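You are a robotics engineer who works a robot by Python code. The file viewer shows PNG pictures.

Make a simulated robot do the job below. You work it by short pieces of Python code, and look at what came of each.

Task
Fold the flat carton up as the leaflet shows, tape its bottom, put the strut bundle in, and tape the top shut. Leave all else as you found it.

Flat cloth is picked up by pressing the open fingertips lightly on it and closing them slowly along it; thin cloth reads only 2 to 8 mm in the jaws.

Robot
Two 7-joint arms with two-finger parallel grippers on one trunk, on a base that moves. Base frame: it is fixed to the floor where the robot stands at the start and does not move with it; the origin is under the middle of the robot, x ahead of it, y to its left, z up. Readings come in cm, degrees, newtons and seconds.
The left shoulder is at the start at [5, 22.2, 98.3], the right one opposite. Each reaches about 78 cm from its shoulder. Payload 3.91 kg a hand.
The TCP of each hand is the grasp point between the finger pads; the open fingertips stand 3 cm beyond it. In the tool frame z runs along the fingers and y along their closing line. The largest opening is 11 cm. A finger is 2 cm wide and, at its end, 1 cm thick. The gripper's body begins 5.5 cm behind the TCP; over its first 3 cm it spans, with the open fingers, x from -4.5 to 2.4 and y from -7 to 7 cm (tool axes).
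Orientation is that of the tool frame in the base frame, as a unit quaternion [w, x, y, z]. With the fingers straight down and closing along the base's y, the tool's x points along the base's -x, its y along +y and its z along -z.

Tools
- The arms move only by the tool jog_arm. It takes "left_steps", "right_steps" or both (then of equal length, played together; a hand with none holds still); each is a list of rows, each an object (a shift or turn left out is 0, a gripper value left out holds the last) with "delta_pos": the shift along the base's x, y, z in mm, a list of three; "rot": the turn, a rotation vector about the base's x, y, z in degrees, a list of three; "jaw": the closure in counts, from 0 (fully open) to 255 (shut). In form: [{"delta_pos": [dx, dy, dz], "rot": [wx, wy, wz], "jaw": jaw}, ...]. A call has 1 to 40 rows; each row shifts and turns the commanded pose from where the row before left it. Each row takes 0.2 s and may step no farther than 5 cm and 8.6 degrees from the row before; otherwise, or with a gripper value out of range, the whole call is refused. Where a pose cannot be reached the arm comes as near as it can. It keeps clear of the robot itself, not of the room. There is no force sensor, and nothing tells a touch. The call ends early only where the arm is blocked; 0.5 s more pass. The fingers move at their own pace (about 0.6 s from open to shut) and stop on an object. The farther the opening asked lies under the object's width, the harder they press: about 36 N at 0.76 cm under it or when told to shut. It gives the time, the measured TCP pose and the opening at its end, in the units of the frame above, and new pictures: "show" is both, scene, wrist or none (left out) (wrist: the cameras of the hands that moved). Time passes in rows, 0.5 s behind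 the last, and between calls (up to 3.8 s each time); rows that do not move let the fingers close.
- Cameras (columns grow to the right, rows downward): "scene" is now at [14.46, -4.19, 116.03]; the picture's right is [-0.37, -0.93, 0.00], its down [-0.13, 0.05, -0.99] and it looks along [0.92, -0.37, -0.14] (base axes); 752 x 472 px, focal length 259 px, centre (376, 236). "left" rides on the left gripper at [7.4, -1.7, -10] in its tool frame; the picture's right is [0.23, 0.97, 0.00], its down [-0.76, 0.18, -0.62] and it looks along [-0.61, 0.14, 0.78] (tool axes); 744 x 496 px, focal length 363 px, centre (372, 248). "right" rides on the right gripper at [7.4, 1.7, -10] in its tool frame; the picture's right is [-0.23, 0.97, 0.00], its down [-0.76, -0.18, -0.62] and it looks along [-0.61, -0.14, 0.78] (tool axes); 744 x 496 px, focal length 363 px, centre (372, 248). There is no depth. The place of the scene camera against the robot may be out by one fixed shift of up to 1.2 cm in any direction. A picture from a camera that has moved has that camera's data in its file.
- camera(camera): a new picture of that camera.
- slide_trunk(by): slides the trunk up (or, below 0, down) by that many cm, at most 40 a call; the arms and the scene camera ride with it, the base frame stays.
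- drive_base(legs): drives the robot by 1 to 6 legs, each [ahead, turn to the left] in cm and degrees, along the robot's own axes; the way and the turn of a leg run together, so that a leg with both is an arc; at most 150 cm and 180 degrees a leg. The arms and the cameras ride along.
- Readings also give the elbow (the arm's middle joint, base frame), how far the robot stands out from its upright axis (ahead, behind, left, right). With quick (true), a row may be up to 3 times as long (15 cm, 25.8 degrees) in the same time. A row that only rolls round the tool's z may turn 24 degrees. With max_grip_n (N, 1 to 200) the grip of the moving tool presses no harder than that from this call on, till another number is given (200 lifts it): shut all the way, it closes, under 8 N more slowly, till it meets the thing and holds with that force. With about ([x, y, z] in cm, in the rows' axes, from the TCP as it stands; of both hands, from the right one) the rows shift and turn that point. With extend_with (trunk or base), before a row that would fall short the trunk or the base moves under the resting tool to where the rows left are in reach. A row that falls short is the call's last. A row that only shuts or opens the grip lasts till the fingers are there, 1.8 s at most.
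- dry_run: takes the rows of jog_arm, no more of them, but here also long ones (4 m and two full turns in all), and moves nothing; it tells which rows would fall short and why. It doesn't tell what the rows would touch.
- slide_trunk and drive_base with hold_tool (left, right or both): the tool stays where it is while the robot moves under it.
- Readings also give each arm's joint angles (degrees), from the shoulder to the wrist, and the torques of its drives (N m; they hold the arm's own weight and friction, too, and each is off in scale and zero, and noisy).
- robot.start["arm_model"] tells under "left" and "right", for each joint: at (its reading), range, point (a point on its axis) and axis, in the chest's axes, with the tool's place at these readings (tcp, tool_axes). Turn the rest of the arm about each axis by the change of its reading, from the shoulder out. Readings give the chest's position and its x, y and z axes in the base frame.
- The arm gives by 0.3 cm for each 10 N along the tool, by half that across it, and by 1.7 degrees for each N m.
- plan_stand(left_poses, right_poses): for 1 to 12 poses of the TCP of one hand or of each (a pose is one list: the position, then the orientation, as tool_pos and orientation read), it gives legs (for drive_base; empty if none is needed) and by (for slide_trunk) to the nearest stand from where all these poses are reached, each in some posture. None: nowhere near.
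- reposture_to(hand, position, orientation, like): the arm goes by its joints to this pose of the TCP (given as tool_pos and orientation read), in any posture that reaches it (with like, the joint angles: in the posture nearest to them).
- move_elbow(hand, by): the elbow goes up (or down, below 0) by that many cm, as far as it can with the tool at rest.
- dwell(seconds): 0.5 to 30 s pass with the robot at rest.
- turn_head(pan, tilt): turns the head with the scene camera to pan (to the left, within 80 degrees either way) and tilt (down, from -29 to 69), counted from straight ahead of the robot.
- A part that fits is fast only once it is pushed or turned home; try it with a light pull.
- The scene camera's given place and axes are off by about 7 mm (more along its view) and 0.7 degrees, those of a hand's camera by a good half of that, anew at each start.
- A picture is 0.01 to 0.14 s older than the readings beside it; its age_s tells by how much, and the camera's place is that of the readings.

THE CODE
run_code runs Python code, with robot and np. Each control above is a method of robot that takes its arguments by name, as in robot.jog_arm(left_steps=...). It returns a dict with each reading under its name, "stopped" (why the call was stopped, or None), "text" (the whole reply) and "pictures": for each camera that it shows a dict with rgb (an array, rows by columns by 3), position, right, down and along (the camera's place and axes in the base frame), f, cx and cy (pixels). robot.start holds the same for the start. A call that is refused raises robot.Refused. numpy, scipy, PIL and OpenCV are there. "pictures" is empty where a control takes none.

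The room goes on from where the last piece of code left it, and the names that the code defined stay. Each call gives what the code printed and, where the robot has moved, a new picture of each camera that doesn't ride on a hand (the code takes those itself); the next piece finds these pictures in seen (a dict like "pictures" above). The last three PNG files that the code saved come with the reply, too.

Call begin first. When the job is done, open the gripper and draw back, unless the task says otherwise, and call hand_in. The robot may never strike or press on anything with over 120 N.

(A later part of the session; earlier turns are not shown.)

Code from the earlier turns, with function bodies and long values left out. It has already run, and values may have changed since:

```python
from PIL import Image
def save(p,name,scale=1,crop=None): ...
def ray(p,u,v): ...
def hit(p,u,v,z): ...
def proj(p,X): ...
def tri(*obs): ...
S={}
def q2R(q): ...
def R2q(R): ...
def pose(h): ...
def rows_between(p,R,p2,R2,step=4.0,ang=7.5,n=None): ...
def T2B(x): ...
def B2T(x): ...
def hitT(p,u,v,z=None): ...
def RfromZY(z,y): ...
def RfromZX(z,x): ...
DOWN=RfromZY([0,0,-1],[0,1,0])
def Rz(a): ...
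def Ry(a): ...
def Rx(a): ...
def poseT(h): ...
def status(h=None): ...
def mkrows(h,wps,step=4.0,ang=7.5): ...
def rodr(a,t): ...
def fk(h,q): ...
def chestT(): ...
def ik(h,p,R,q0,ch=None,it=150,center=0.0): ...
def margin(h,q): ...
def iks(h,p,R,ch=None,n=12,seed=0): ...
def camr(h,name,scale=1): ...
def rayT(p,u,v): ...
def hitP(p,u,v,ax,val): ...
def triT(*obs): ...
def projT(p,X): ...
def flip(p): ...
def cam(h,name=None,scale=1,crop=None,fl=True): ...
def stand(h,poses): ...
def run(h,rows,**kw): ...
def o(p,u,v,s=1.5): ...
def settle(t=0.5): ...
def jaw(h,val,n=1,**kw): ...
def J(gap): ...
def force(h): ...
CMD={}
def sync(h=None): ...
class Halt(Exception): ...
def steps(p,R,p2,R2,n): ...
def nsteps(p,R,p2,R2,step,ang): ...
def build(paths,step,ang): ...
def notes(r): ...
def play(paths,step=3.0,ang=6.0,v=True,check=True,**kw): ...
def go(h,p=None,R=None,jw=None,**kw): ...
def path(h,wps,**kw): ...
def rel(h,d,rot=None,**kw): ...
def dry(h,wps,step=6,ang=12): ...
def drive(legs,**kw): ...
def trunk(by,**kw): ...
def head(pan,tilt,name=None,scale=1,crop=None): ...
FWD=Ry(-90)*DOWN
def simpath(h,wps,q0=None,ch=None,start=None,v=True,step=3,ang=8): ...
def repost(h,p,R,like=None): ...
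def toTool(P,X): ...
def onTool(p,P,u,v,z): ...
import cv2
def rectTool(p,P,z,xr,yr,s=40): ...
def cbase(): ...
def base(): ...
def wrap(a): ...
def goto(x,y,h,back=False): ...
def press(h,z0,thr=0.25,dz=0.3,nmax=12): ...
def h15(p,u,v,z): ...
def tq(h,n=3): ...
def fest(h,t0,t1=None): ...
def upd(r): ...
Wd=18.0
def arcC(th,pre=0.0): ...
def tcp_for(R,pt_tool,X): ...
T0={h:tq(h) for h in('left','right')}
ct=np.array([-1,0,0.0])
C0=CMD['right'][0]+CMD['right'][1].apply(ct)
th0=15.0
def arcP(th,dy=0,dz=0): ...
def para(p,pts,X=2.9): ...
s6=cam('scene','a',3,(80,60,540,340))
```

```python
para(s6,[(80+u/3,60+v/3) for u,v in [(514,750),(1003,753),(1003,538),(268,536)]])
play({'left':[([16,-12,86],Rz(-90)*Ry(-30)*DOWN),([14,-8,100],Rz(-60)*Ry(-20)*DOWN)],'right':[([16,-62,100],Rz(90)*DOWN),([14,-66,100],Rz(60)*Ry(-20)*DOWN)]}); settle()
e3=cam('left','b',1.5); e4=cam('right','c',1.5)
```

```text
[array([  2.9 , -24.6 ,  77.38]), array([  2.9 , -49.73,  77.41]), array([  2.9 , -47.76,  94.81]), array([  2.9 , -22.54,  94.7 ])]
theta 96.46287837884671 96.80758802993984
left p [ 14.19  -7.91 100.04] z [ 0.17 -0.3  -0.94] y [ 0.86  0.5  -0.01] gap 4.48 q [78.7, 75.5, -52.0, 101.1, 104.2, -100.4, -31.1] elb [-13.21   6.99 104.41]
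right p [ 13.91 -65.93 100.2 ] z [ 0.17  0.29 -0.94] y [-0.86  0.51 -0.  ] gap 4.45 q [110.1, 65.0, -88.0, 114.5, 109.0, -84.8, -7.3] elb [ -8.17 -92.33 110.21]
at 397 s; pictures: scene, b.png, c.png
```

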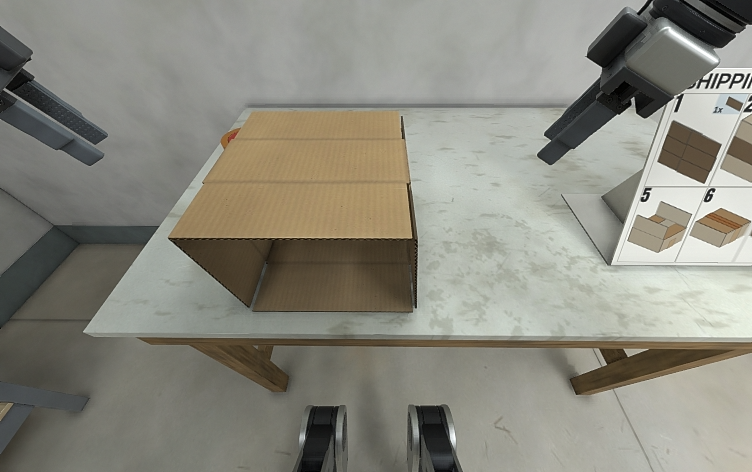

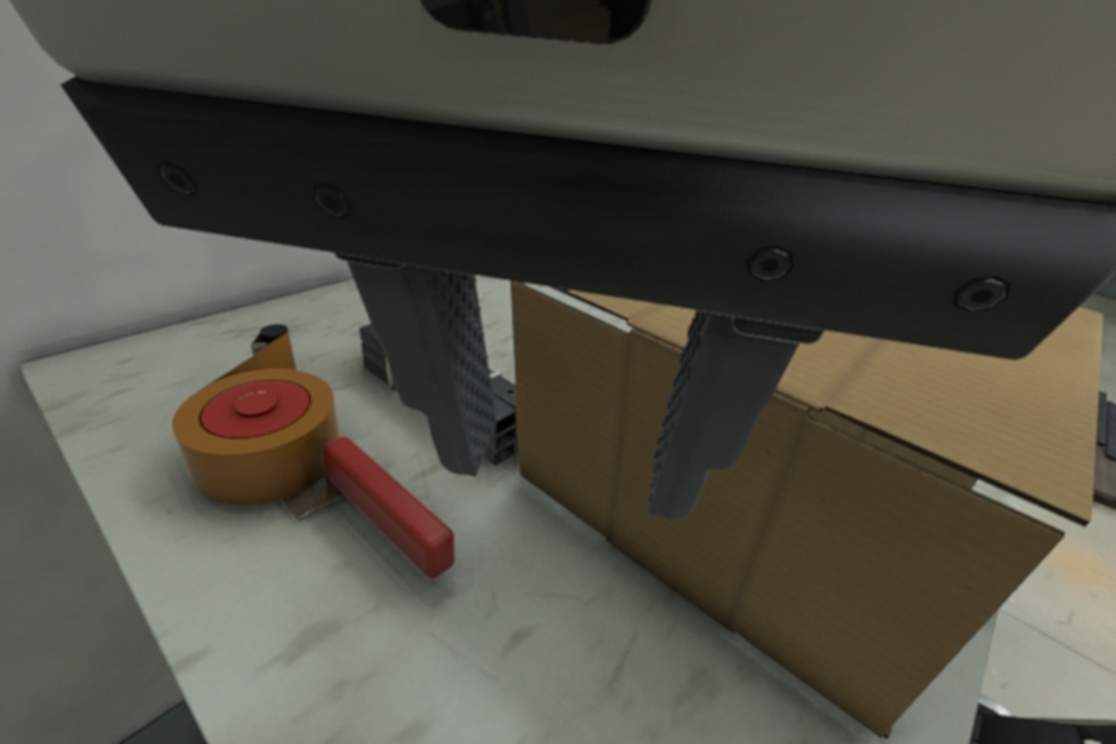

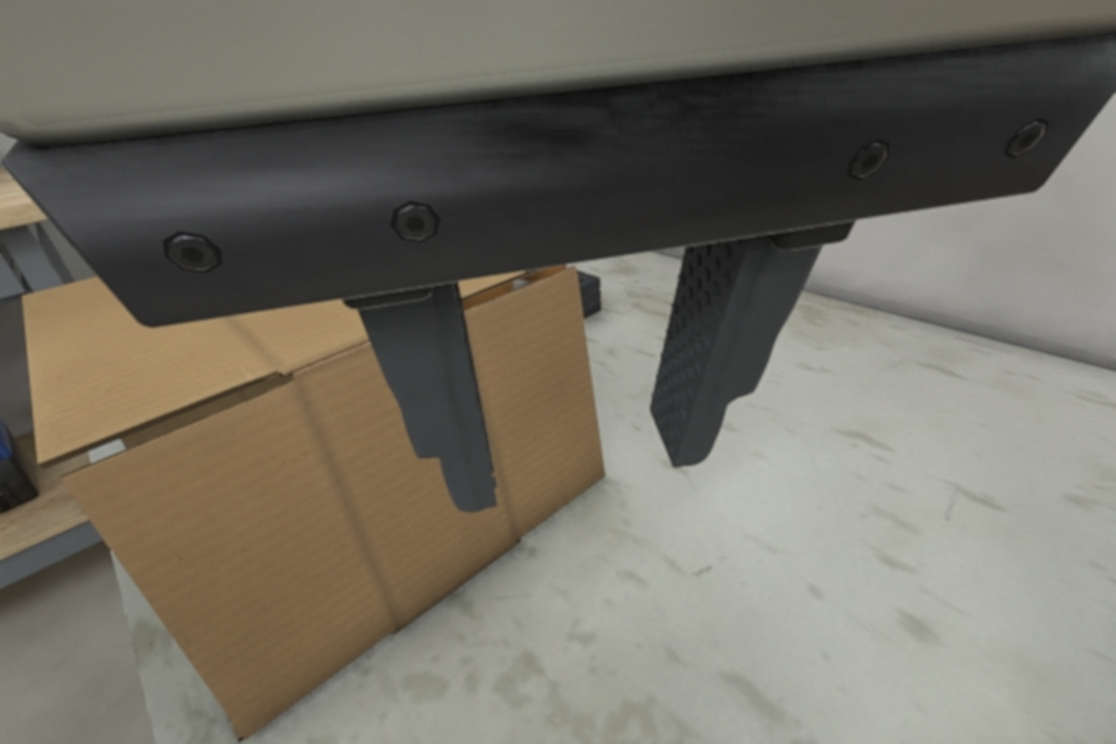

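```python
drive([[-15,0]])
play({'left':[([-4,-18,98],Ry(-45)*DOWN,J(6)),([-6,-23,87],FWD)],'right':[([-4,-56,98],Ry(-45)*DOWN,J(6)),([-6,-49,87],FWD)]}); settle()
f1=cam('left','a',1.5); f2=cam('right','b',1.5)
```

```text
base T -42.0 -44.2 head 0.5 chest z 105.2
left hand would fall short: row 11, 12, 13, 14, 15, 16, 17, 18, 19 (row 11: joint 4 at its end (1 is at the shoulder); short by 0.6 cm and 3.0 degrees; another posture of the arm reaches the last pose; with extend_with the robot looks for a place from which the rows are in reach)
right hand would fall short: row 12, 13, 14, 15, 16, 17, 18, 19 (row 12: joint 4 at its end (1 is at the shoulder); short by 0.6 cm and 2.0 degrees; another posture of the arm reaches the last pose; with extend_with the robot looks for a place from which the rows are in reach)
Traceback (most recent call last):
  File "code70", line 3, in <module>
    play({'left':[([-4,-18,98],Ry(-45)*DOWN,J(6)),([-6,-23,87],FWD)],'right':[([-4,-56,98],Ry(-45)*DOWN,J(6)),([-6,-49,87],FWD)]}); settle()
    ~~~~^^^^^^^^^^^^^^^^^^^^^^^^^^^^^^^^^^^^^^^^^^^^^^^^^^^^^^^^^^^^^^^^^^^^^^^^^^^^^^^^^^^^^^^^^^^^^^^^^^^^^^^^^^^^^^^^^^^^^^^^^^
  File "code26", line 31, in play
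    if 'every row is in reach' not in d['text'] or 'short' in d['text']: print(d['text']); raise Halt('dry')
                                                                                           ^^^^^^^^^^^^^^^^^
Halt: dry
at 399 s; pictures: scene
```

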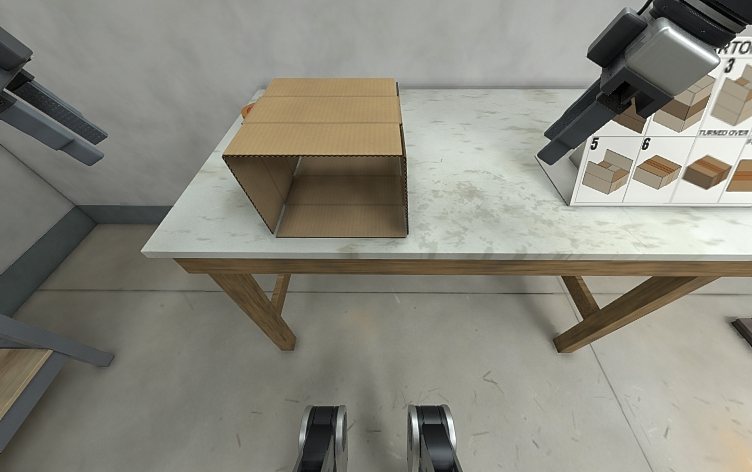

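```python
drive([[-13,0]])
play({'left':[([-8,-18,98],Ry(-45)*DOWN,J(6)),([-6,-23,87],FWD)],'right':[([-8,-56,98],Ry(-45)*DOWN,J(6)),([-6,-49,87],FWD)]}); settle()
f1=cam('left','a',1.5); f2=cam('right','b',1.5)
```

```text
base T -55.1 -44.3 head 0.5 chest z 105.3
left p [ -5.95 -22.91  87.05] z [ 1.  0. -0.] y [-0.    1.   -0.01] gap 5.98 q [40.5, 57.7, -72.7, 124.9, -38.4, -65.1, 97.4] elb [-38.7    2.35  91.55]
right p [ -5.85 -49.04  86.91] z [1. 0. 0.] y [-0.  1.  0.] gap 6.0 q [86.5, 17.6, -123.4, 114.3, -12.8, -101.6, 120.1] elb [-20.94 -73.48 101.56]
at 406 s; pictures: scene, a.png, b.png
```

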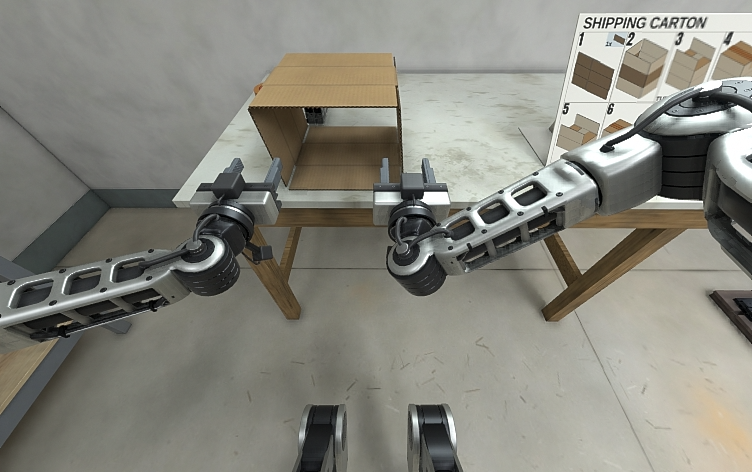

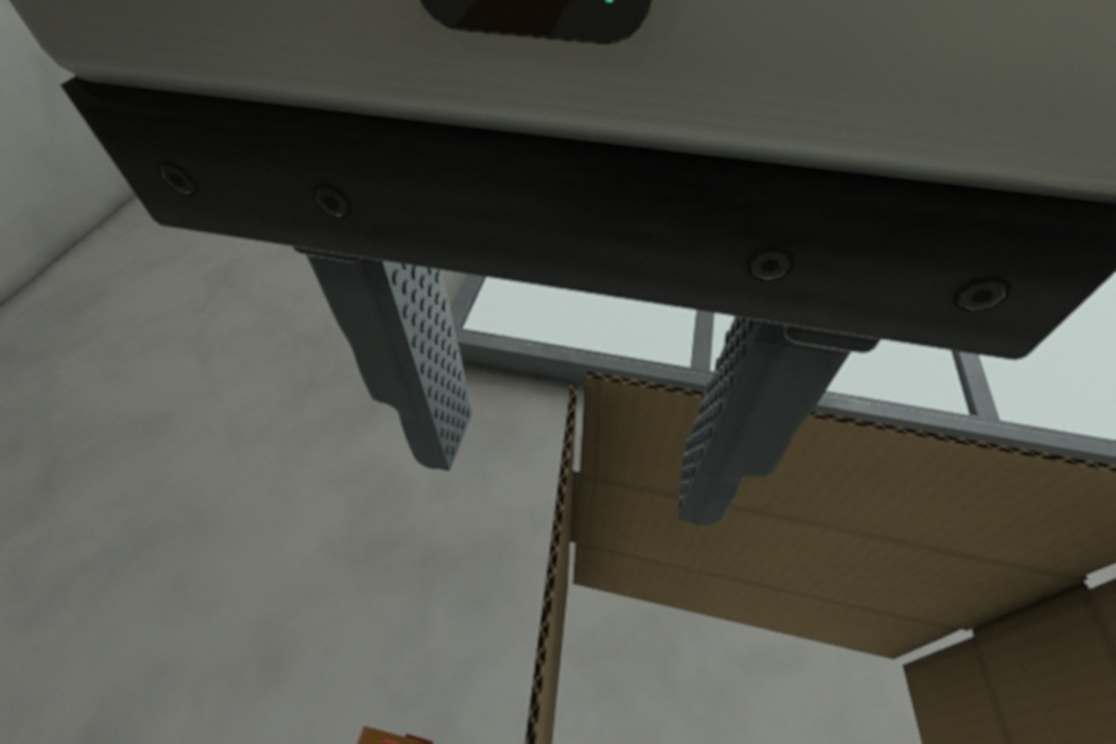

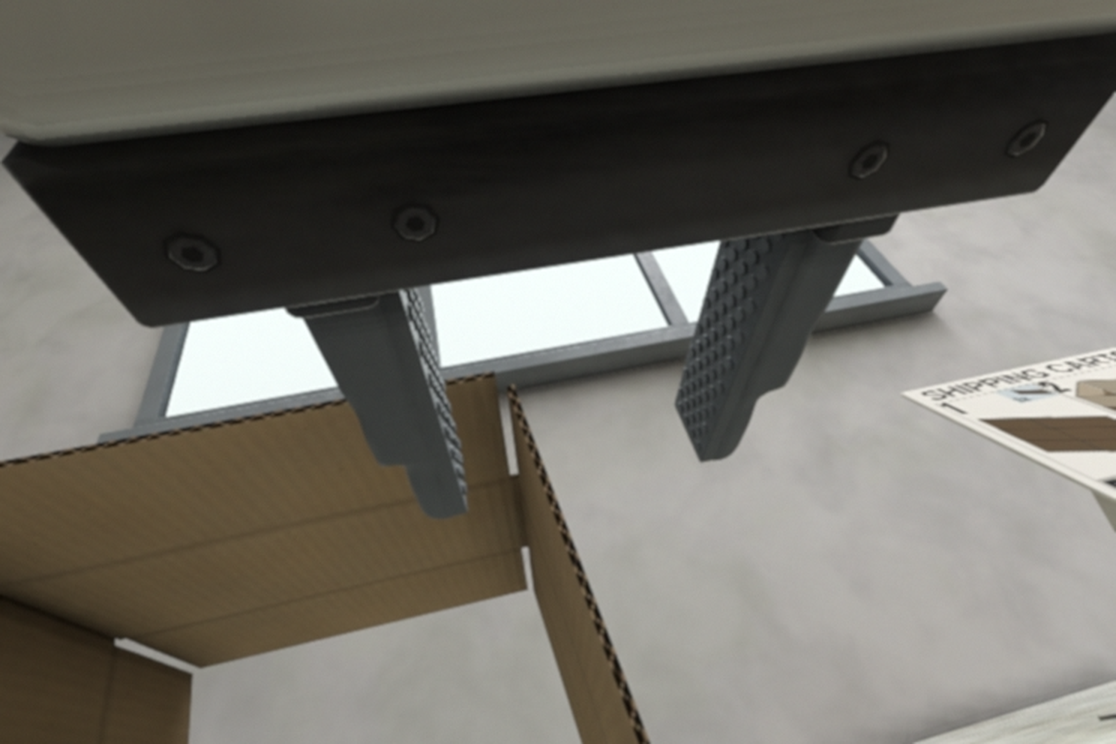

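```python
for nm,a,b in [('farL',(574,583),(201,667)),('farR',(895,659),(527,589)),('crL',(572,543),(116,640)),('crR',(972,632),(524,547))]:
    print(nm,triT(o(f1,*a),o(f2,*b)))
def hx(p,u,v,X,s=1.5): return hitP(p,u/s,v/s,0,X)
print([hx(f1,*uv,2.75) for uv in [(573,386),(552,560),(531,740)]],hx(f1,586,372,2.35))
print([hx(f2,*uv,2.75) for uv in [(511,386),(577,563),(644,740)]],hx(f2,494,373,2.35))
```

```text
farL (array([ 30.92, -22.5 ,  94.15]), [array([-0.4,  2.3]), array([ 0. , -2.7])])
farR (array([ 31.  , -48.03,  94.22]), [array([0. , 3.4]), array([-0.6, -3. ])])
crL (array([ 21.22, -22.21,  93.88]), [array([-0.3,  1.7]), array([ 0.1, -2. ])])
crR (array([ 21.39, -48.24,  94.04]), [array([0. , 3.3]), array([-0.5, -2.9])])
[array([  2.75, -21.93,  93.84]), array([  2.75, -22.85,  86.24]), array([  2.75, -23.5 ,  81.03])] [  2.35 -22.37  94.41]
[array([  2.75, -48.6 ,  93.61]), array([  2.75, -49.45,  85.62]), array([  2.75, -50.04,  80.31])] [  2.35 -47.98  94.16]
at 406 s; pictures: none, as the robot has not moved
```

```python
R1=Rx(-6.6)*FWD
play({'left':[([-2,-22.8,86.6],R1,J(4)),([6.2,-22.8,86.6],R1)],'right':[([-2,-49.3,86.6],R1,J(4)),([6.2,-49.3,86.6],R1)]},step=1.5); settle()
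f3=cam('left','a',1.5); f4=cam('right','b',1.5)
```

```text
left p [  6.09 -22.67  86.64] z [1. 0. 0.] y [-0.    0.99 -0.11] gap 3.97 q [48.3, 44.3, -68.1, 97.7, -34.1, -48.9, 103.2] elb [-33.04  -2.2   90.14]
right p [  6.28 -49.15  86.39] z [ 1. -0.  0.] y [ 0.    0.99 -0.11] gap 3.97 q [87.1, 14.5, -121.8, 87.9, -10.2, -77.8, 117.1] elb [-20.77 -72.   101.95]
at 409 s; pictures: scene, a.png, b.png
```

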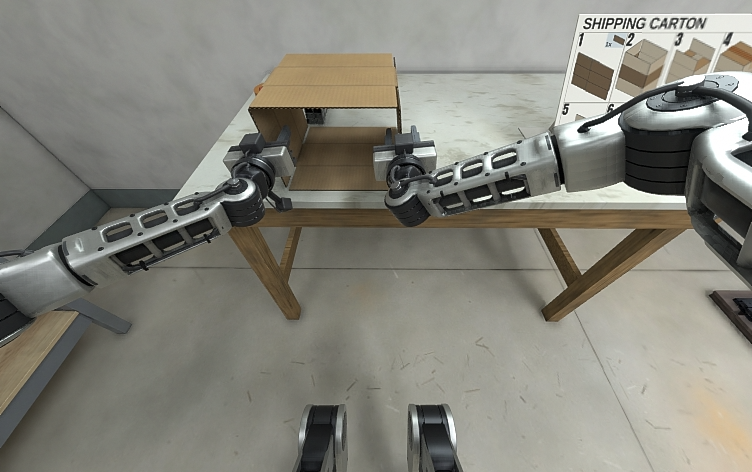

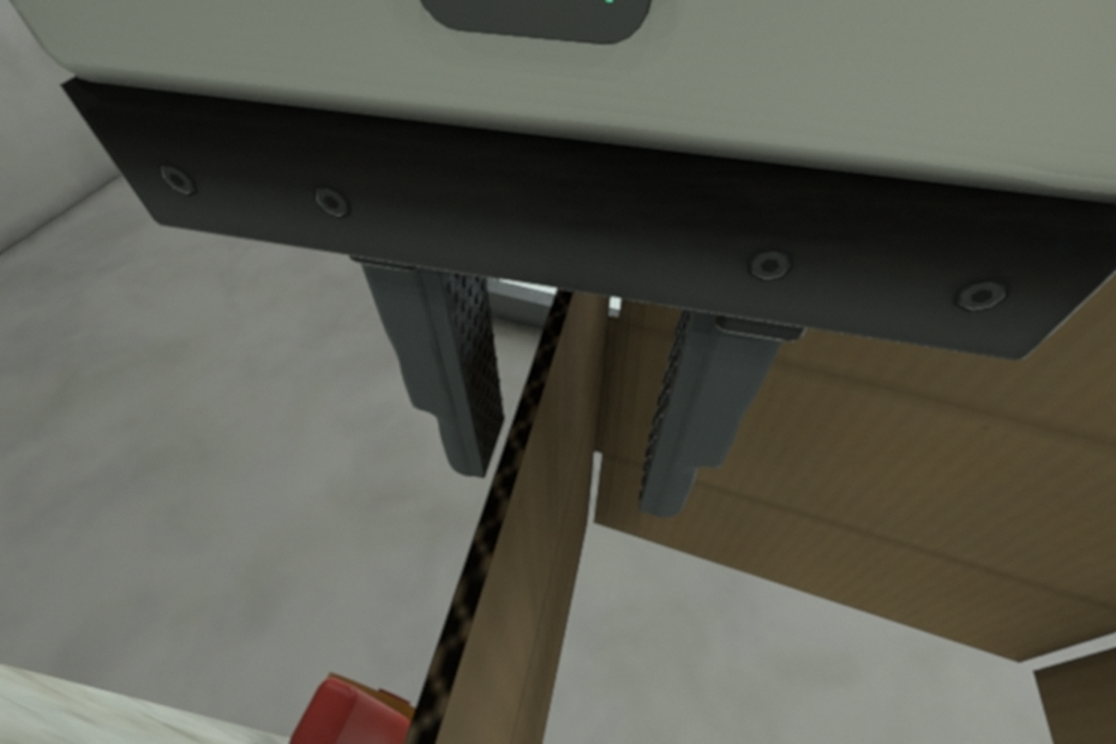

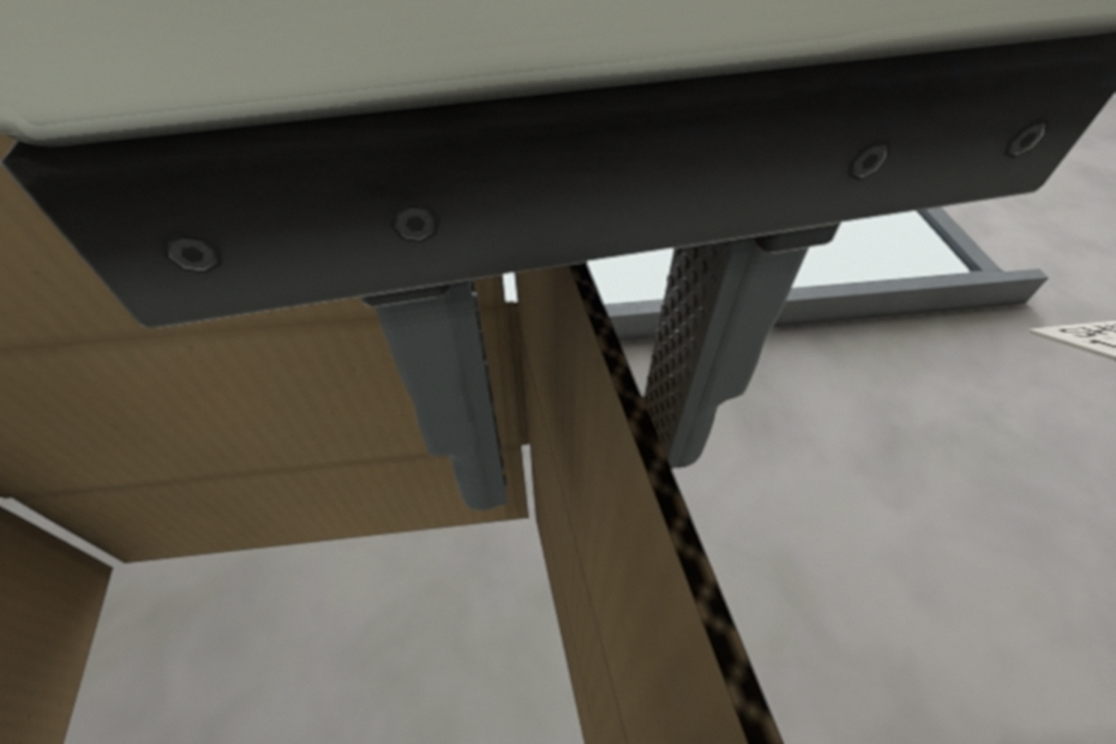

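```python
print([toTool(poseT('left'),hx(f3,*uv,2.75)) for uv in [(564,295),(492,520),(424,740)]])
print([toTool(poseT('right'),hx(f4,*uv,2.75)) for uv in [(579,267),(670,505),(765,740)]])
def both_jaw(val,n=1,**kw):
    r=upd(robot.jog_arm(left_steps=[{'jaw':int(val)}]*n,right_steps=[{'jaw':int(val)}]*n,**kw)); return S['left_finger_gap'],S['right_finger_gap']
print(both_jaw(J(1.2))); print(both_jaw(255,max_grip_n=25)); settle(); status()
play({'left':[([6.2,-24.0,86.9],FWD),([6.2,-24.0,91],FWD)],'right':[([6.2,-50.5,86.9],FWD),([6.2,-50.5,91],FWD)]},step=0.8,ang=1.5); settle()
f3=cam('left','a',1.5); f4=cam('right','b',1.5)
```

```text
[array([ 0.6 , -0.31, -3.31]), array([ 4.87, -0.33, -3.32]), array([ 7.26, -0.37, -3.33])]
[array([ 0.26, -0.51, -3.52]), array([ 4.86, -0.49, -3.53]), array([ 7.36, -0.53, -3.53])]
(1.18, 1.18)
(0.31, 0.3)
left p [  6.05 -22.63  86.64] z [ 1. -0.  0.] y [ 0.01  0.99 -0.11] gap 0.3 q [48.3, 44.5, -68.1, 97.9, -34.2, -48.6, 103.3] elb [-33.09  -2.43  89.96]
right p [  6.38 -48.99  86.3 ] z [1. 0. 0.] y [-0.    0.99 -0.11] gap 0.33 q [87.1, 14.5, -121.8, 88.0, -10.3, -77.7, 117.2] elb [-20.77 -72.   101.95]
left p [  6.18 -24.08  91.02] z [ 1.   -0.01 -0.  ] y [ 0.01  1.   -0.  ] gap 0.3 q [54.7, 45.2, -69.6, 102.4, -25.1, -52.0, 90.6] elb [-31.91  -1.84  92.17]
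right p [  6.29 -50.46  90.92] z [ 1.    0.01 -0.  ] y [-0.01  1.   -0.  ] gap 0.33 q [91.7, 19.8, -118.4, 94.6, -7.9, -76.4, 118.5] elb [-21.61 -74.67 104.32]
at 414 s; pictures: scene, a.png, b.png
```

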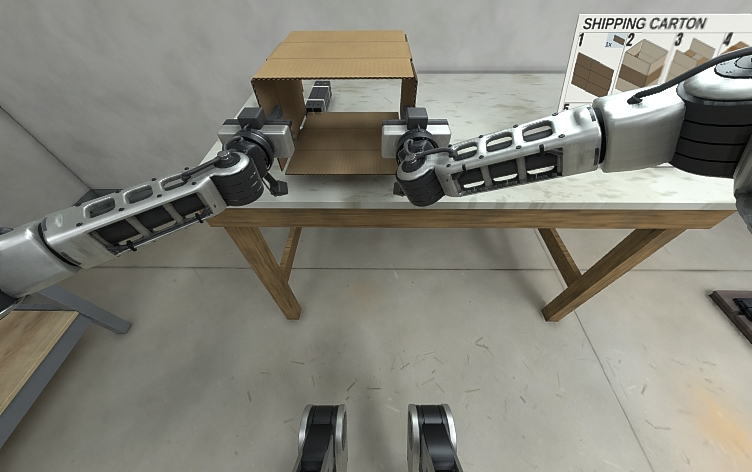

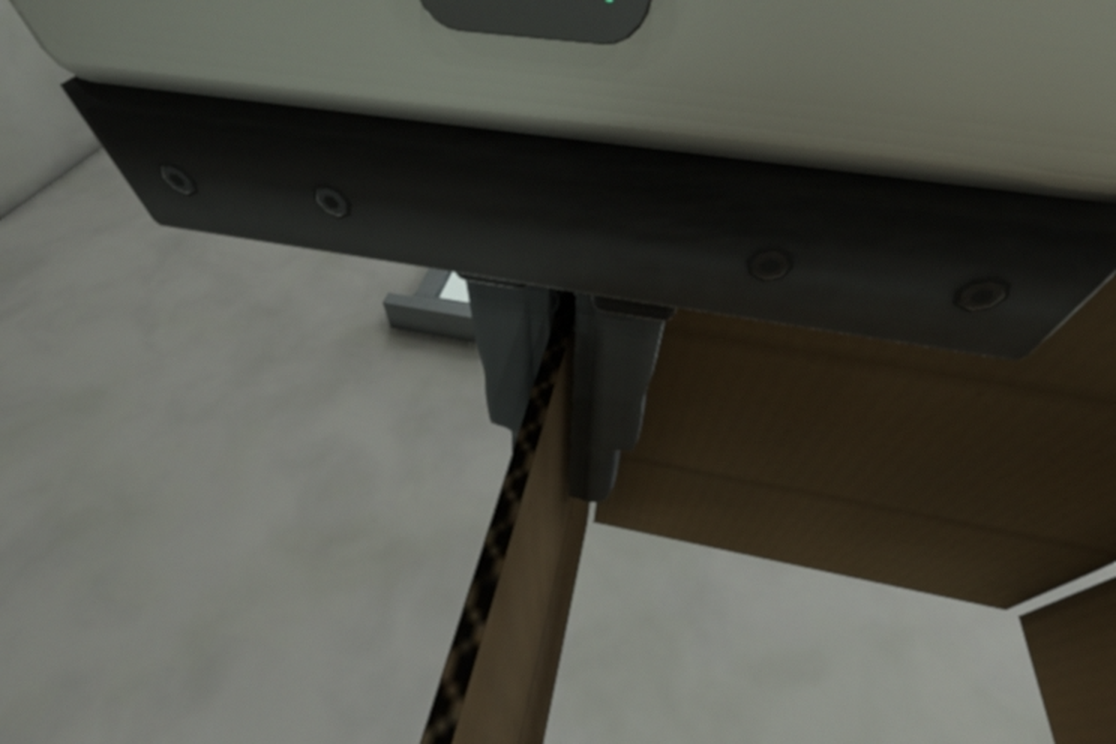

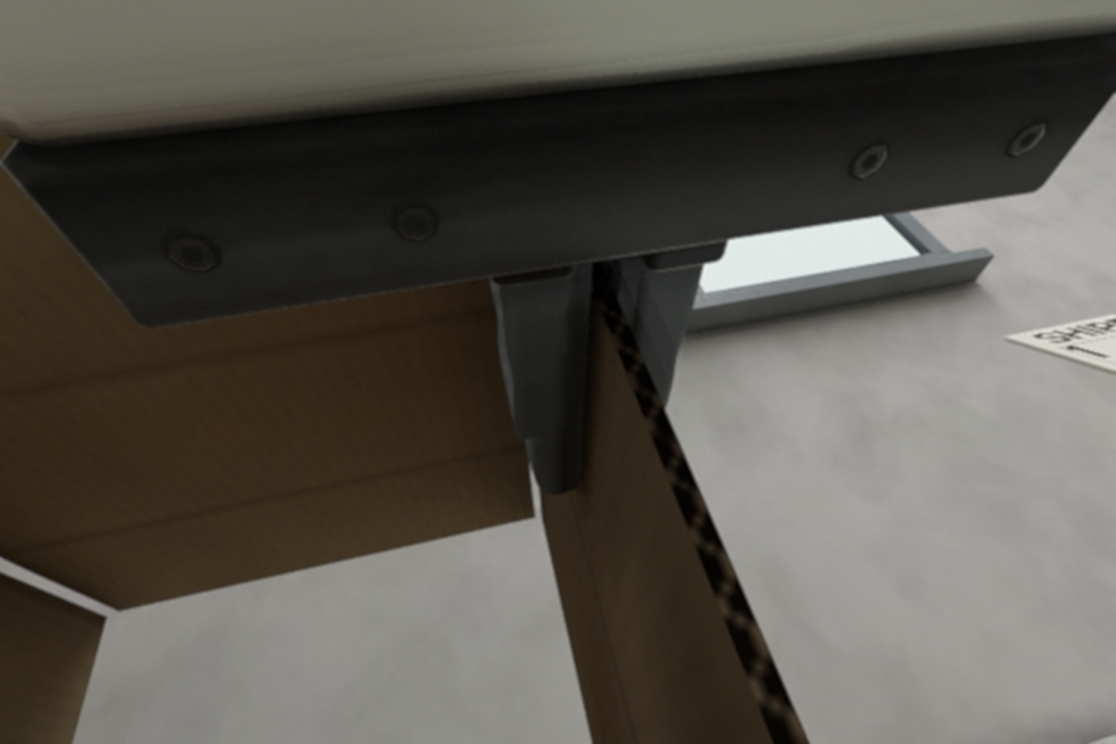

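```python
def boxpose(Cn,tilt,half=13.25,off=(1.5,0,10.4)):
    R=Ry(-tilt)*DOWN; p=np.array(Cn,float)-R.apply(off)
    return (p+[0,half,0],R),(p-[0,half,0],R)
def boxmove(seq,**kw):
    L=[];Rr=[]
    for Cn,t in seq:
        a,b=boxpose(Cn,t); L.append(a); Rr.append(b)
    return play({'left':L,'right':Rr},**kw)
def keep(fn,*a,**kw):
    c=dict(CMD); r=fn(*a,hold_tool='both',**kw)
    for h in c: print(h,'drift',CMD[h][0]-c[h][0])
    return c
boxmove([([16.6,-41,95.5],90),([16.6,-45,95.5],75),([16.6,-45,95.5],60)],step=1.5,ang=3)
keep(trunk,7); keep(drive,[[13,0]])
status()
```

```text
left p [  8.29 -31.72 102.07] z [ 0.87 -0.01 -0.5 ] y [ 0.01  1.   -0.  ] gap 0.3 q [81.3, 28.0, -64.3, 91.3, 32.5, -76.9, 55.5] elb [-23.49  -9.32 101.19]
right p [  8.45 -58.25 101.87] z [ 0.86  0.01 -0.5 ] y [-0.01  1.    0.  ] gap 0.33 q [116.6, 32.2, -114.3, 93.2, 52.1, -54.1, 80.3] elb [-25.72 -80.42 115.28]
base T -55.0 -44.3 head 0.5 chest z 111.3
left drift [-0.03 -0.    0.04]
right drift [ 0.22  0.12 -0.13]
base T -42.6 -44.1 head 0.5 chest z 111.4
left drift [-0.39  0.1   0.04]
right drift [-0.61 -0.03 -0.1 ]
left p [  7.92 -31.65 102.08] z [ 0.87 -0.01 -0.5 ] y [ 0.    1.   -0.01] gap 0.3 q [70.0, 38.9, -68.0, 124.6, 23.5, -90.2, 71.8] elb [-15.08  -4.53 103.95]
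right p [  7.96 -58.16 101.77] z [ 0.86  0.01 -0.5 ] y [-0.01  1.    0.01] gap 0.33 q [115.0, 42.1, -118.0, 126.4, 35.2, -70.4, 101.7] elb [-15.78 -84.6  120.66]
at 423 s; pictures: scene
```

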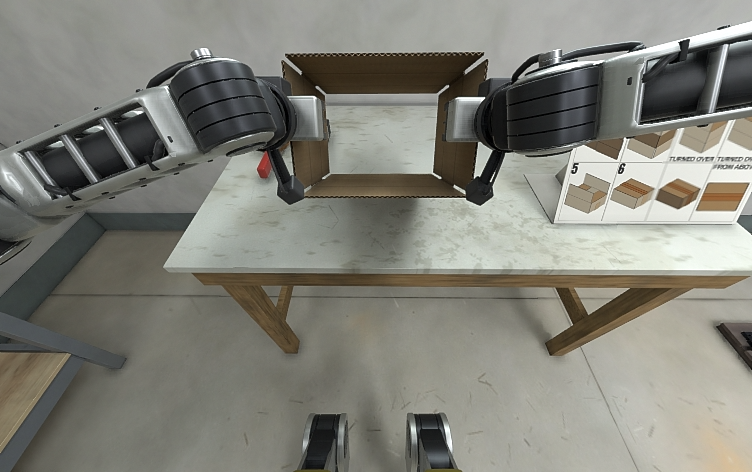

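```python
boxmove([([17,-45,95.5],45),([18,-45,95.5],30)],step=1.5,ang=3); settle()
print([poseT(h)[0]-CMD[h][0] for h in CMD])
keep(drive,[[12,0]])
boxmove([([19,-45,95],15),([20,-45,93],0)],step=1.5,ang=3); settle()
print([poseT(h)[0]-CMD[h][0] for h in CMD])
f3=cam('left','a',1.5); f4=cam('right','b',1.5)
```

```text
left p [ 14.04 -31.78 105.12] z [ 0.5  -0.   -0.87] y [ 0.  1. -0.] gap 0.3 q [82.6, 25.1, -59.4, 88.6, 56.1, -99.4, 50.9] elb [-10.22 -10.78 108.93]
right p [ 14.11 -58.26 105.36] z [ 0.5   0.   -0.87] y [-0.  1.  0.] gap 0.33 q [118.1, 32.4, -110.2, 90.8, 88.0, -68.8, 59.5] elb [-13.77 -80.3  123.15]
[array([-0.06, -0.02, -0.15]), array([0.02, 0.01, 0.09])]
base T -30.4 -44.1 head 0.5 chest z 111.4
left drift [ 0.24 -0.1  -0.11]
right drift [ 0.17 -0.08  0.08]
left p [ 21.39 -31.81 103.44] z [ 0. -0. -1.] y [-0.  1. -0.] gap 0.3 q [94.3, 23.5, -76.3, 74.3, 89.7, -105.7, 51.0] elb [  2.11 -11.4  114.54]
right p [ 21.44 -58.18 103.5 ] z [ 0. -0. -1.] y [-0.  1. -0.] gap 0.33 q [114.0, 26.7, -108.5, 76.4, 112.2, -88.3, 46.2] elb [ -0.18 -77.53 122.41]
[array([-0.11, -0.08,  0.07]), array([-0.03,  0.03,  0.07])]
at 433 s; pictures: scene, a.png, b.png
```

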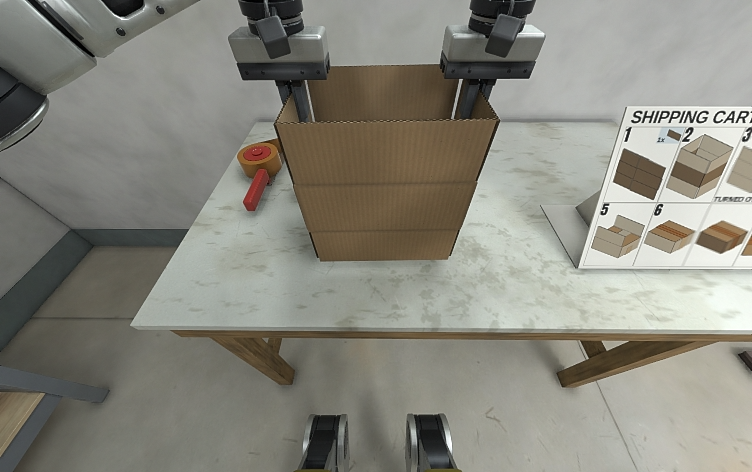

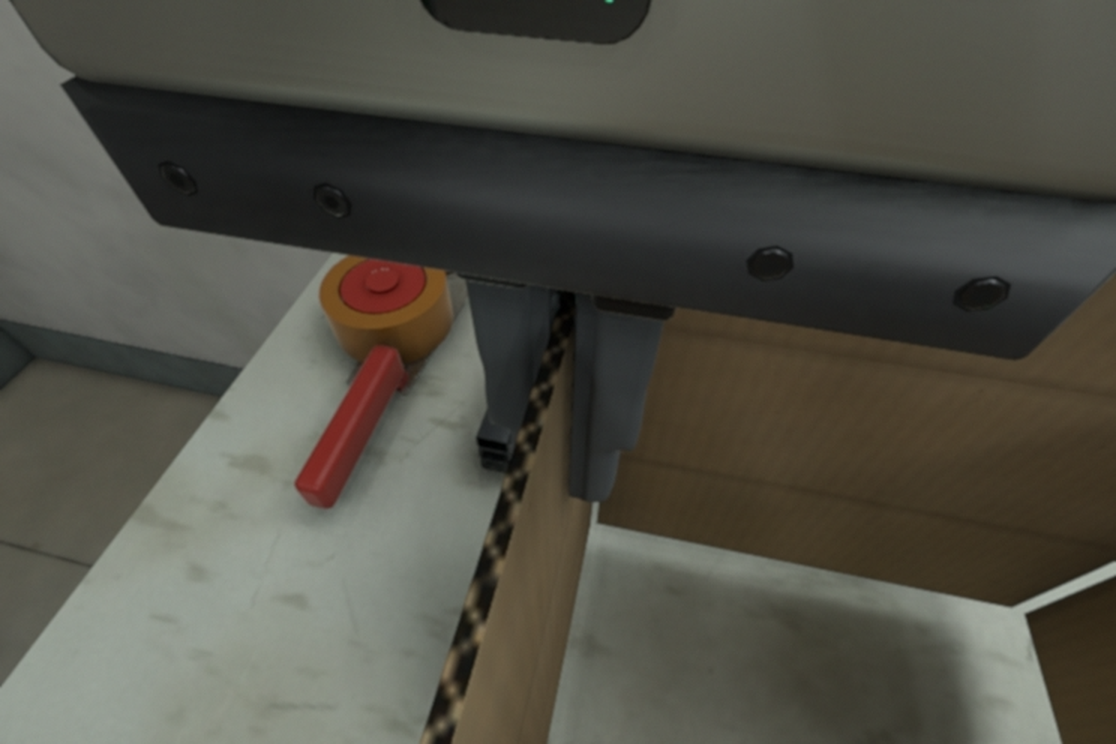

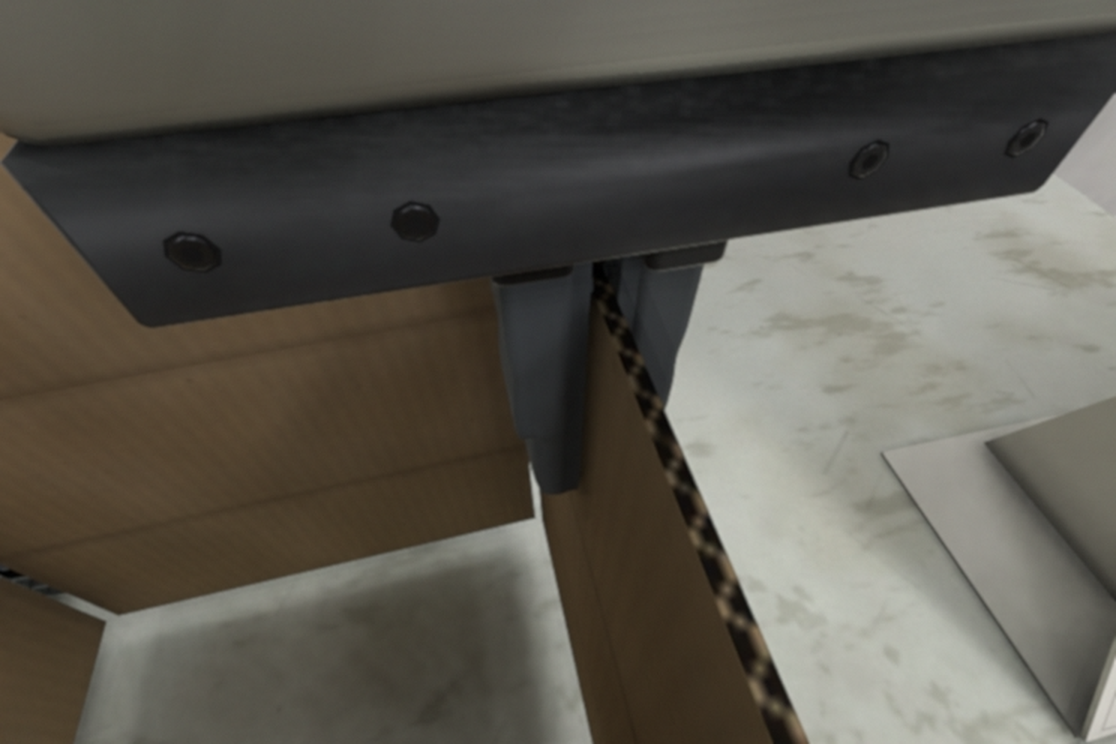

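```python
def shear(Cn,a):
    p=np.array(Cn,float)-DOWN.apply((1.5,0,10.4)); d=np.array([-13.25*np.sin(np.radians(a)),13.25*np.cos(np.radians(a)),0])
    return (p+d,DOWN),(p-d,DOWN)
def shmove(Cn,angs,**kw):
    L=[shear(Cn,a)[0] for a in angs]; Rr=[shear(Cn,a)[1] for a in angs]
    return play({'left':L,'right':Rr},**kw)
shmove([20,-45,93],[5,10,15,20,26],step=0.5); settle()
cam('scene','a',2,(200,0,560,300))
shmove([20,-45,93],[20,15,10,5,0],step=0.6); settle()
T0={h:tq(h,2) for h in CMD}
for z in (91.2,90.8,90.6,90.4,90.2,90.0):
    shmove([20,-45,z],[0],step=0.5,v=False); settle(); fl=fest('left',T0['left']); fr=fest('right',T0['right']); print(z,poseT('left')[0],poseT('right')[0],fl,fr)
    if fl[2]+fr[2]>2.5: break
```

```text
left p [ 15.56 -33.23 103.52] z [ 0. -0. -1.] y [-0.01  1.   -0.  ] gap 0.3 q [98.2, 28.8, -81.6, 90.9, 97.5, -101.8, 63.3] elb [  1.    -8.82 116.14]
right p [ 27.28 -56.64 103.41] z [ 0.  0. -1.] y [-0.  1.  0.] gap 0.33 q [108.9, 15.2, -107.6, 52.6, 111.8, -91.3, 35.2] elb [  3.   -72.13 120.77]
left p [ 21.3  -31.78 103.45] z [ 0. -0. -1.] y [-0.  1. -0.] gap 0.3 q [99.1, 24.2, -83.9, 74.2, 95.5, -101.4, 50.7] elb [  1.83 -10.96 116.4 ]
right p [ 21.44 -58.26 103.53] z [ 0.  0. -1.] y [-0.  1.  0.] gap 0.33 q [114.1, 26.8, -108.3, 76.3, 112.3, -88.7, 46.3] elb [  0.02 -77.8  122.42]
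91.2 [ 21.38 -31.82 101.65] [ 21.48 -58.18 101.69] [-0.2  -0.67 -0.37] [ 0.42  0.79 -0.3 ]
90.8 [ 21.46 -31.76 101.37] [ 21.33 -58.23 101.13] [-0.07  0.83 -0.41] [ 0.06 -0.82 -0.3 ]
90.6 [ 21.44 -31.82 101.09] [ 21.33 -58.22 100.96] [ 0.14  1.78 -0.26] [ 0.01 -1.49 -0.2 ]
90.4 [ 21.26 -31.79 100.98] [ 21.42 -58.24 100.78] [-0.03  1.46 -0.29] [-0.21 -1.51 -0.12]
90.2 [ 21.27 -31.77 100.62] [ 21.45 -58.15 100.57] [-0.16  0.91  0.07] [ 0.11 -0.66 -0.34]
90.0 [ 21.32 -31.82 100.52] [ 21.49 -58.12 100.49] [ 0.18  1.59 -0.35] [-0.13 -1.73 -0.28]
at 449 s; pictures: scene, a.png
```

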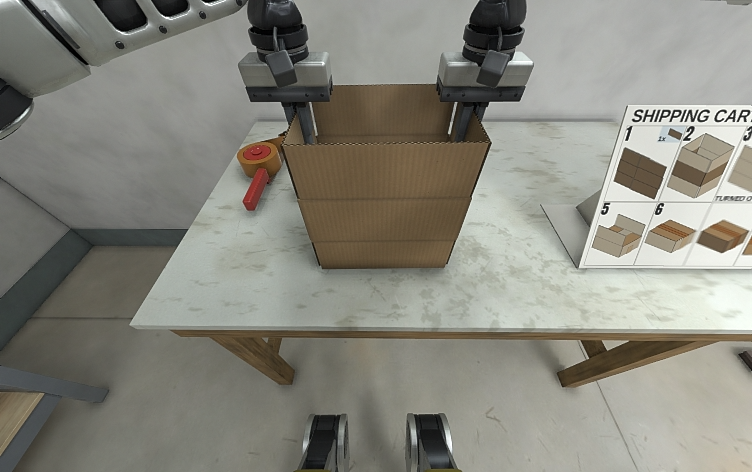

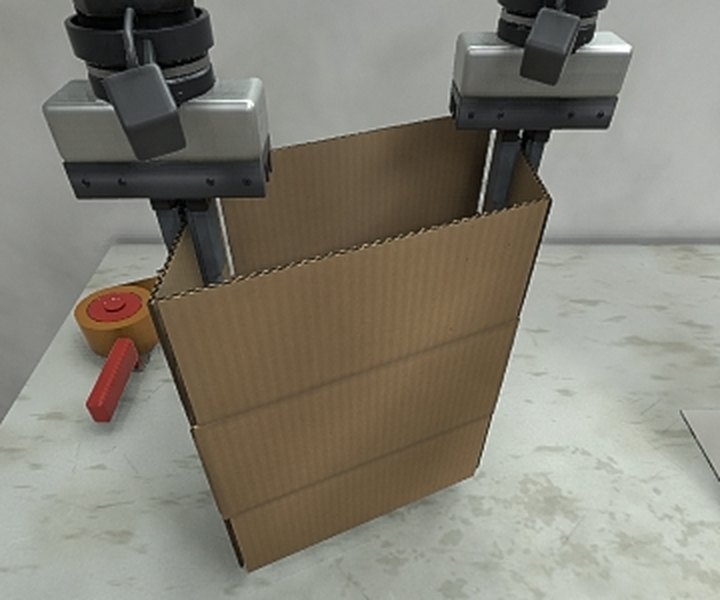

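```python
f3=cam('left'); f4=cam('right')
print(both_jaw(J(2.0),max_grip_n=200)); settle()
f5=cam('left','a',1.5); f6=cam('right','b',1.5)
play({'left':[(CMD['left'][0]+[0,0,9],None)],'right':[(CMD['right'][0]+[0,0,9],None)]},step=1.5); settle()
f7=cam('left','c',1.5); f8=cam('right')
```

```text
(2.01, 2.01)
left p [ 21.35 -31.87 109.48] z [ 0. -0. -1.] y [-0.  1. -0.] gap 2.01 q [106.9, 21.4, -85.6, 68.0, 101.0, -105.4, 48.3] elb [  1.61 -12.53 120.18]
right p [ 21.32 -58.2  109.38] z [ 0. -0. -1.] y [-0.  1. -0.] gap 2.01 q [118.6, 24.7, -106.0, 70.7, 115.3, -95.6, 44.0] elb [ -0.66 -76.87 124.89]
at 452 s; pictures: scene, a.png, b.png, c.png
```

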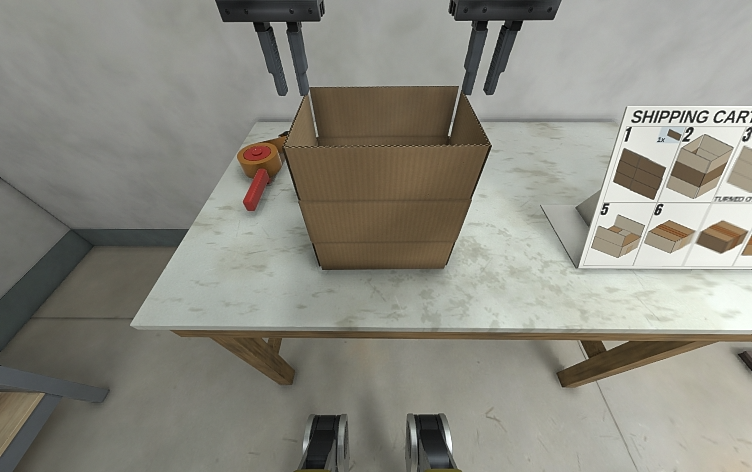

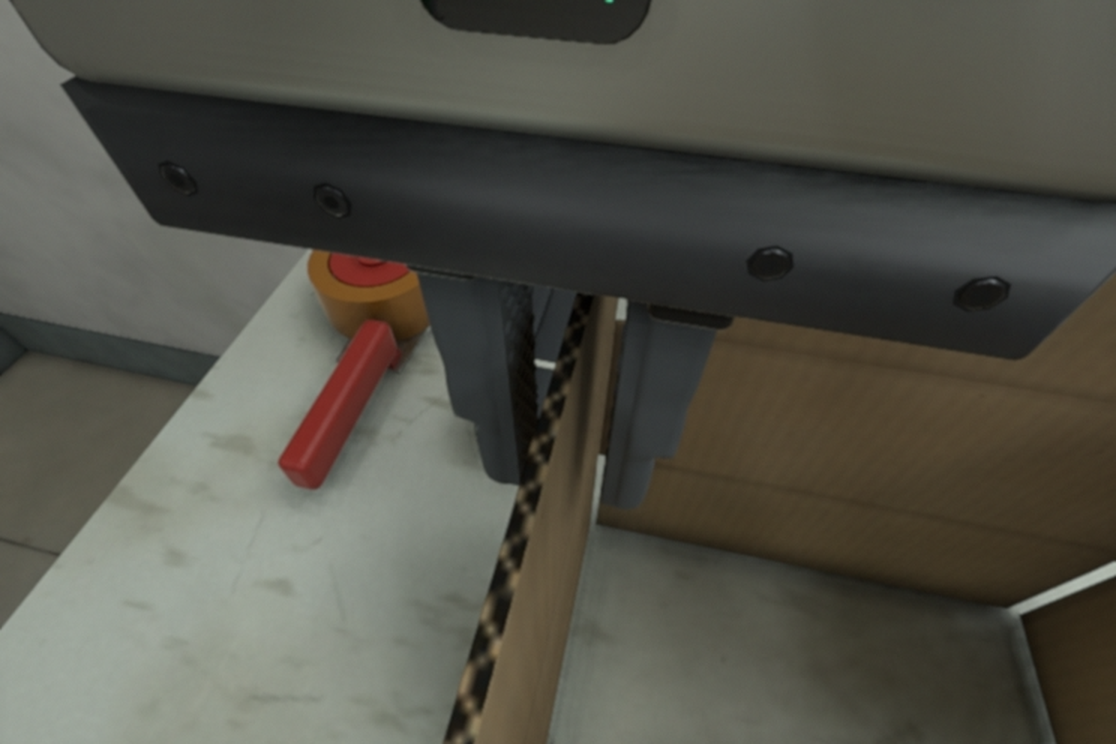

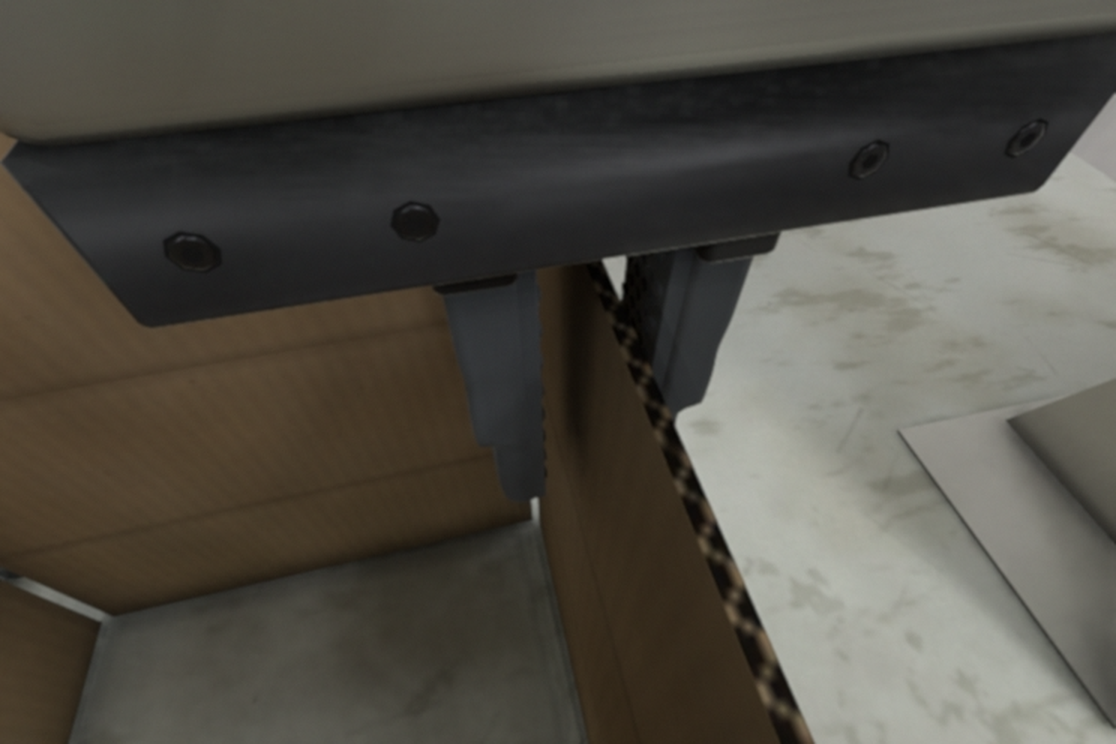

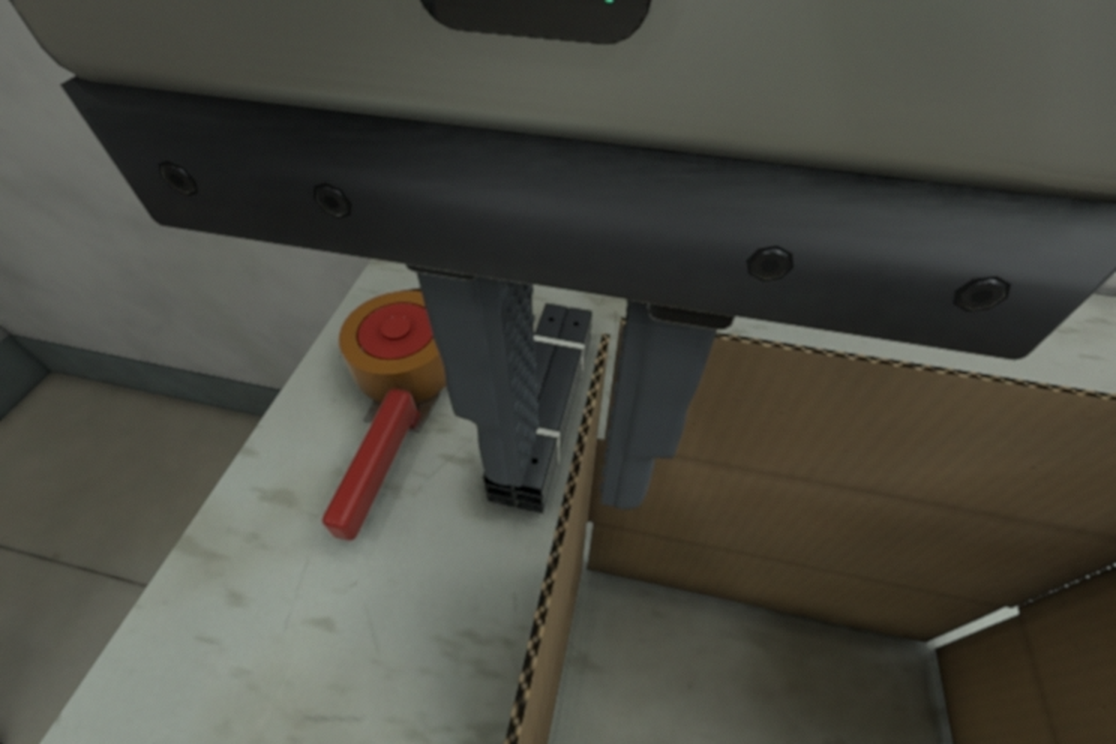

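```python
play({'left':[([21,-22,112],Ry(-15)*DOWN,255)],'right':[([21,-68,112],Ry(-15)*DOWN,255)]})
keep(trunk,10)
head(0,55)
CAL=[]; tiles=[]
for (pl,pr) in [([10,-20,108],[10,-70,108]),([28,-22,95],[28,-68,95]),([8,-22,84],[8,-68,84]),([20,-36,110],[20,-54,110])]:
    if pl[1]==-36: play({'left':[([10,-22,110],None)],'right':[([10,-68,110],None)]},v=False)
    play({'left':[(pl,DOWN)],'right':[(pr,DOWN)]},v=False); settle(); pc_=cam('scene')
    for h in('left','right'):
        p,R=poseT(h); X=p+R.apply([0.9,0,3]); uv=projT(pc_,X); u0,v0=int(uv[0])-20,int(uv[1])-20
        CAL.append((pc_,X,u0,v0)); t=Image.fromarray(pc_['rgb']).crop((u0,v0,u0+40,v0+40)).resize((320,320),Image.BICUBIC); t=np.array(t)
        cv2.circle(t,(int((uv[0]-u0)*8),int((uv[1]-v0)*8)),3,(255,0,0),-1); tiles.append(t)
Image.fromarray(np.vstack([np.hstack(tiles[:4]),np.hstack(tiles[4:])])).save('a.png')
```

```text
left p [ 20.89 -22.03 111.97] z [ 0.25  0.   -0.97] y [-0.  1. -0.] gap 0.01 q [108.9, 41.3, -82.7, 86.0, 92.6, -100.1, 44.8] elb [ -3.63  -3.59 119.95]
right p [ 20.86 -68.   112.17] z [ 0.26  0.   -0.97] y [-0.  1.  0.] gap 0.02 q [125.2, 44.4, -106.2, 87.2, 104.4, -89.0, 40.9] elb [ -6.25 -85.41 124.75]
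base T -30.4 -44.0 head 0.5 chest z 122.0
left drift [-0.05  0.05  0.01]
right drift [-0.19  0.09  0.11]
at 468 s; pictures: scene, a.png
```

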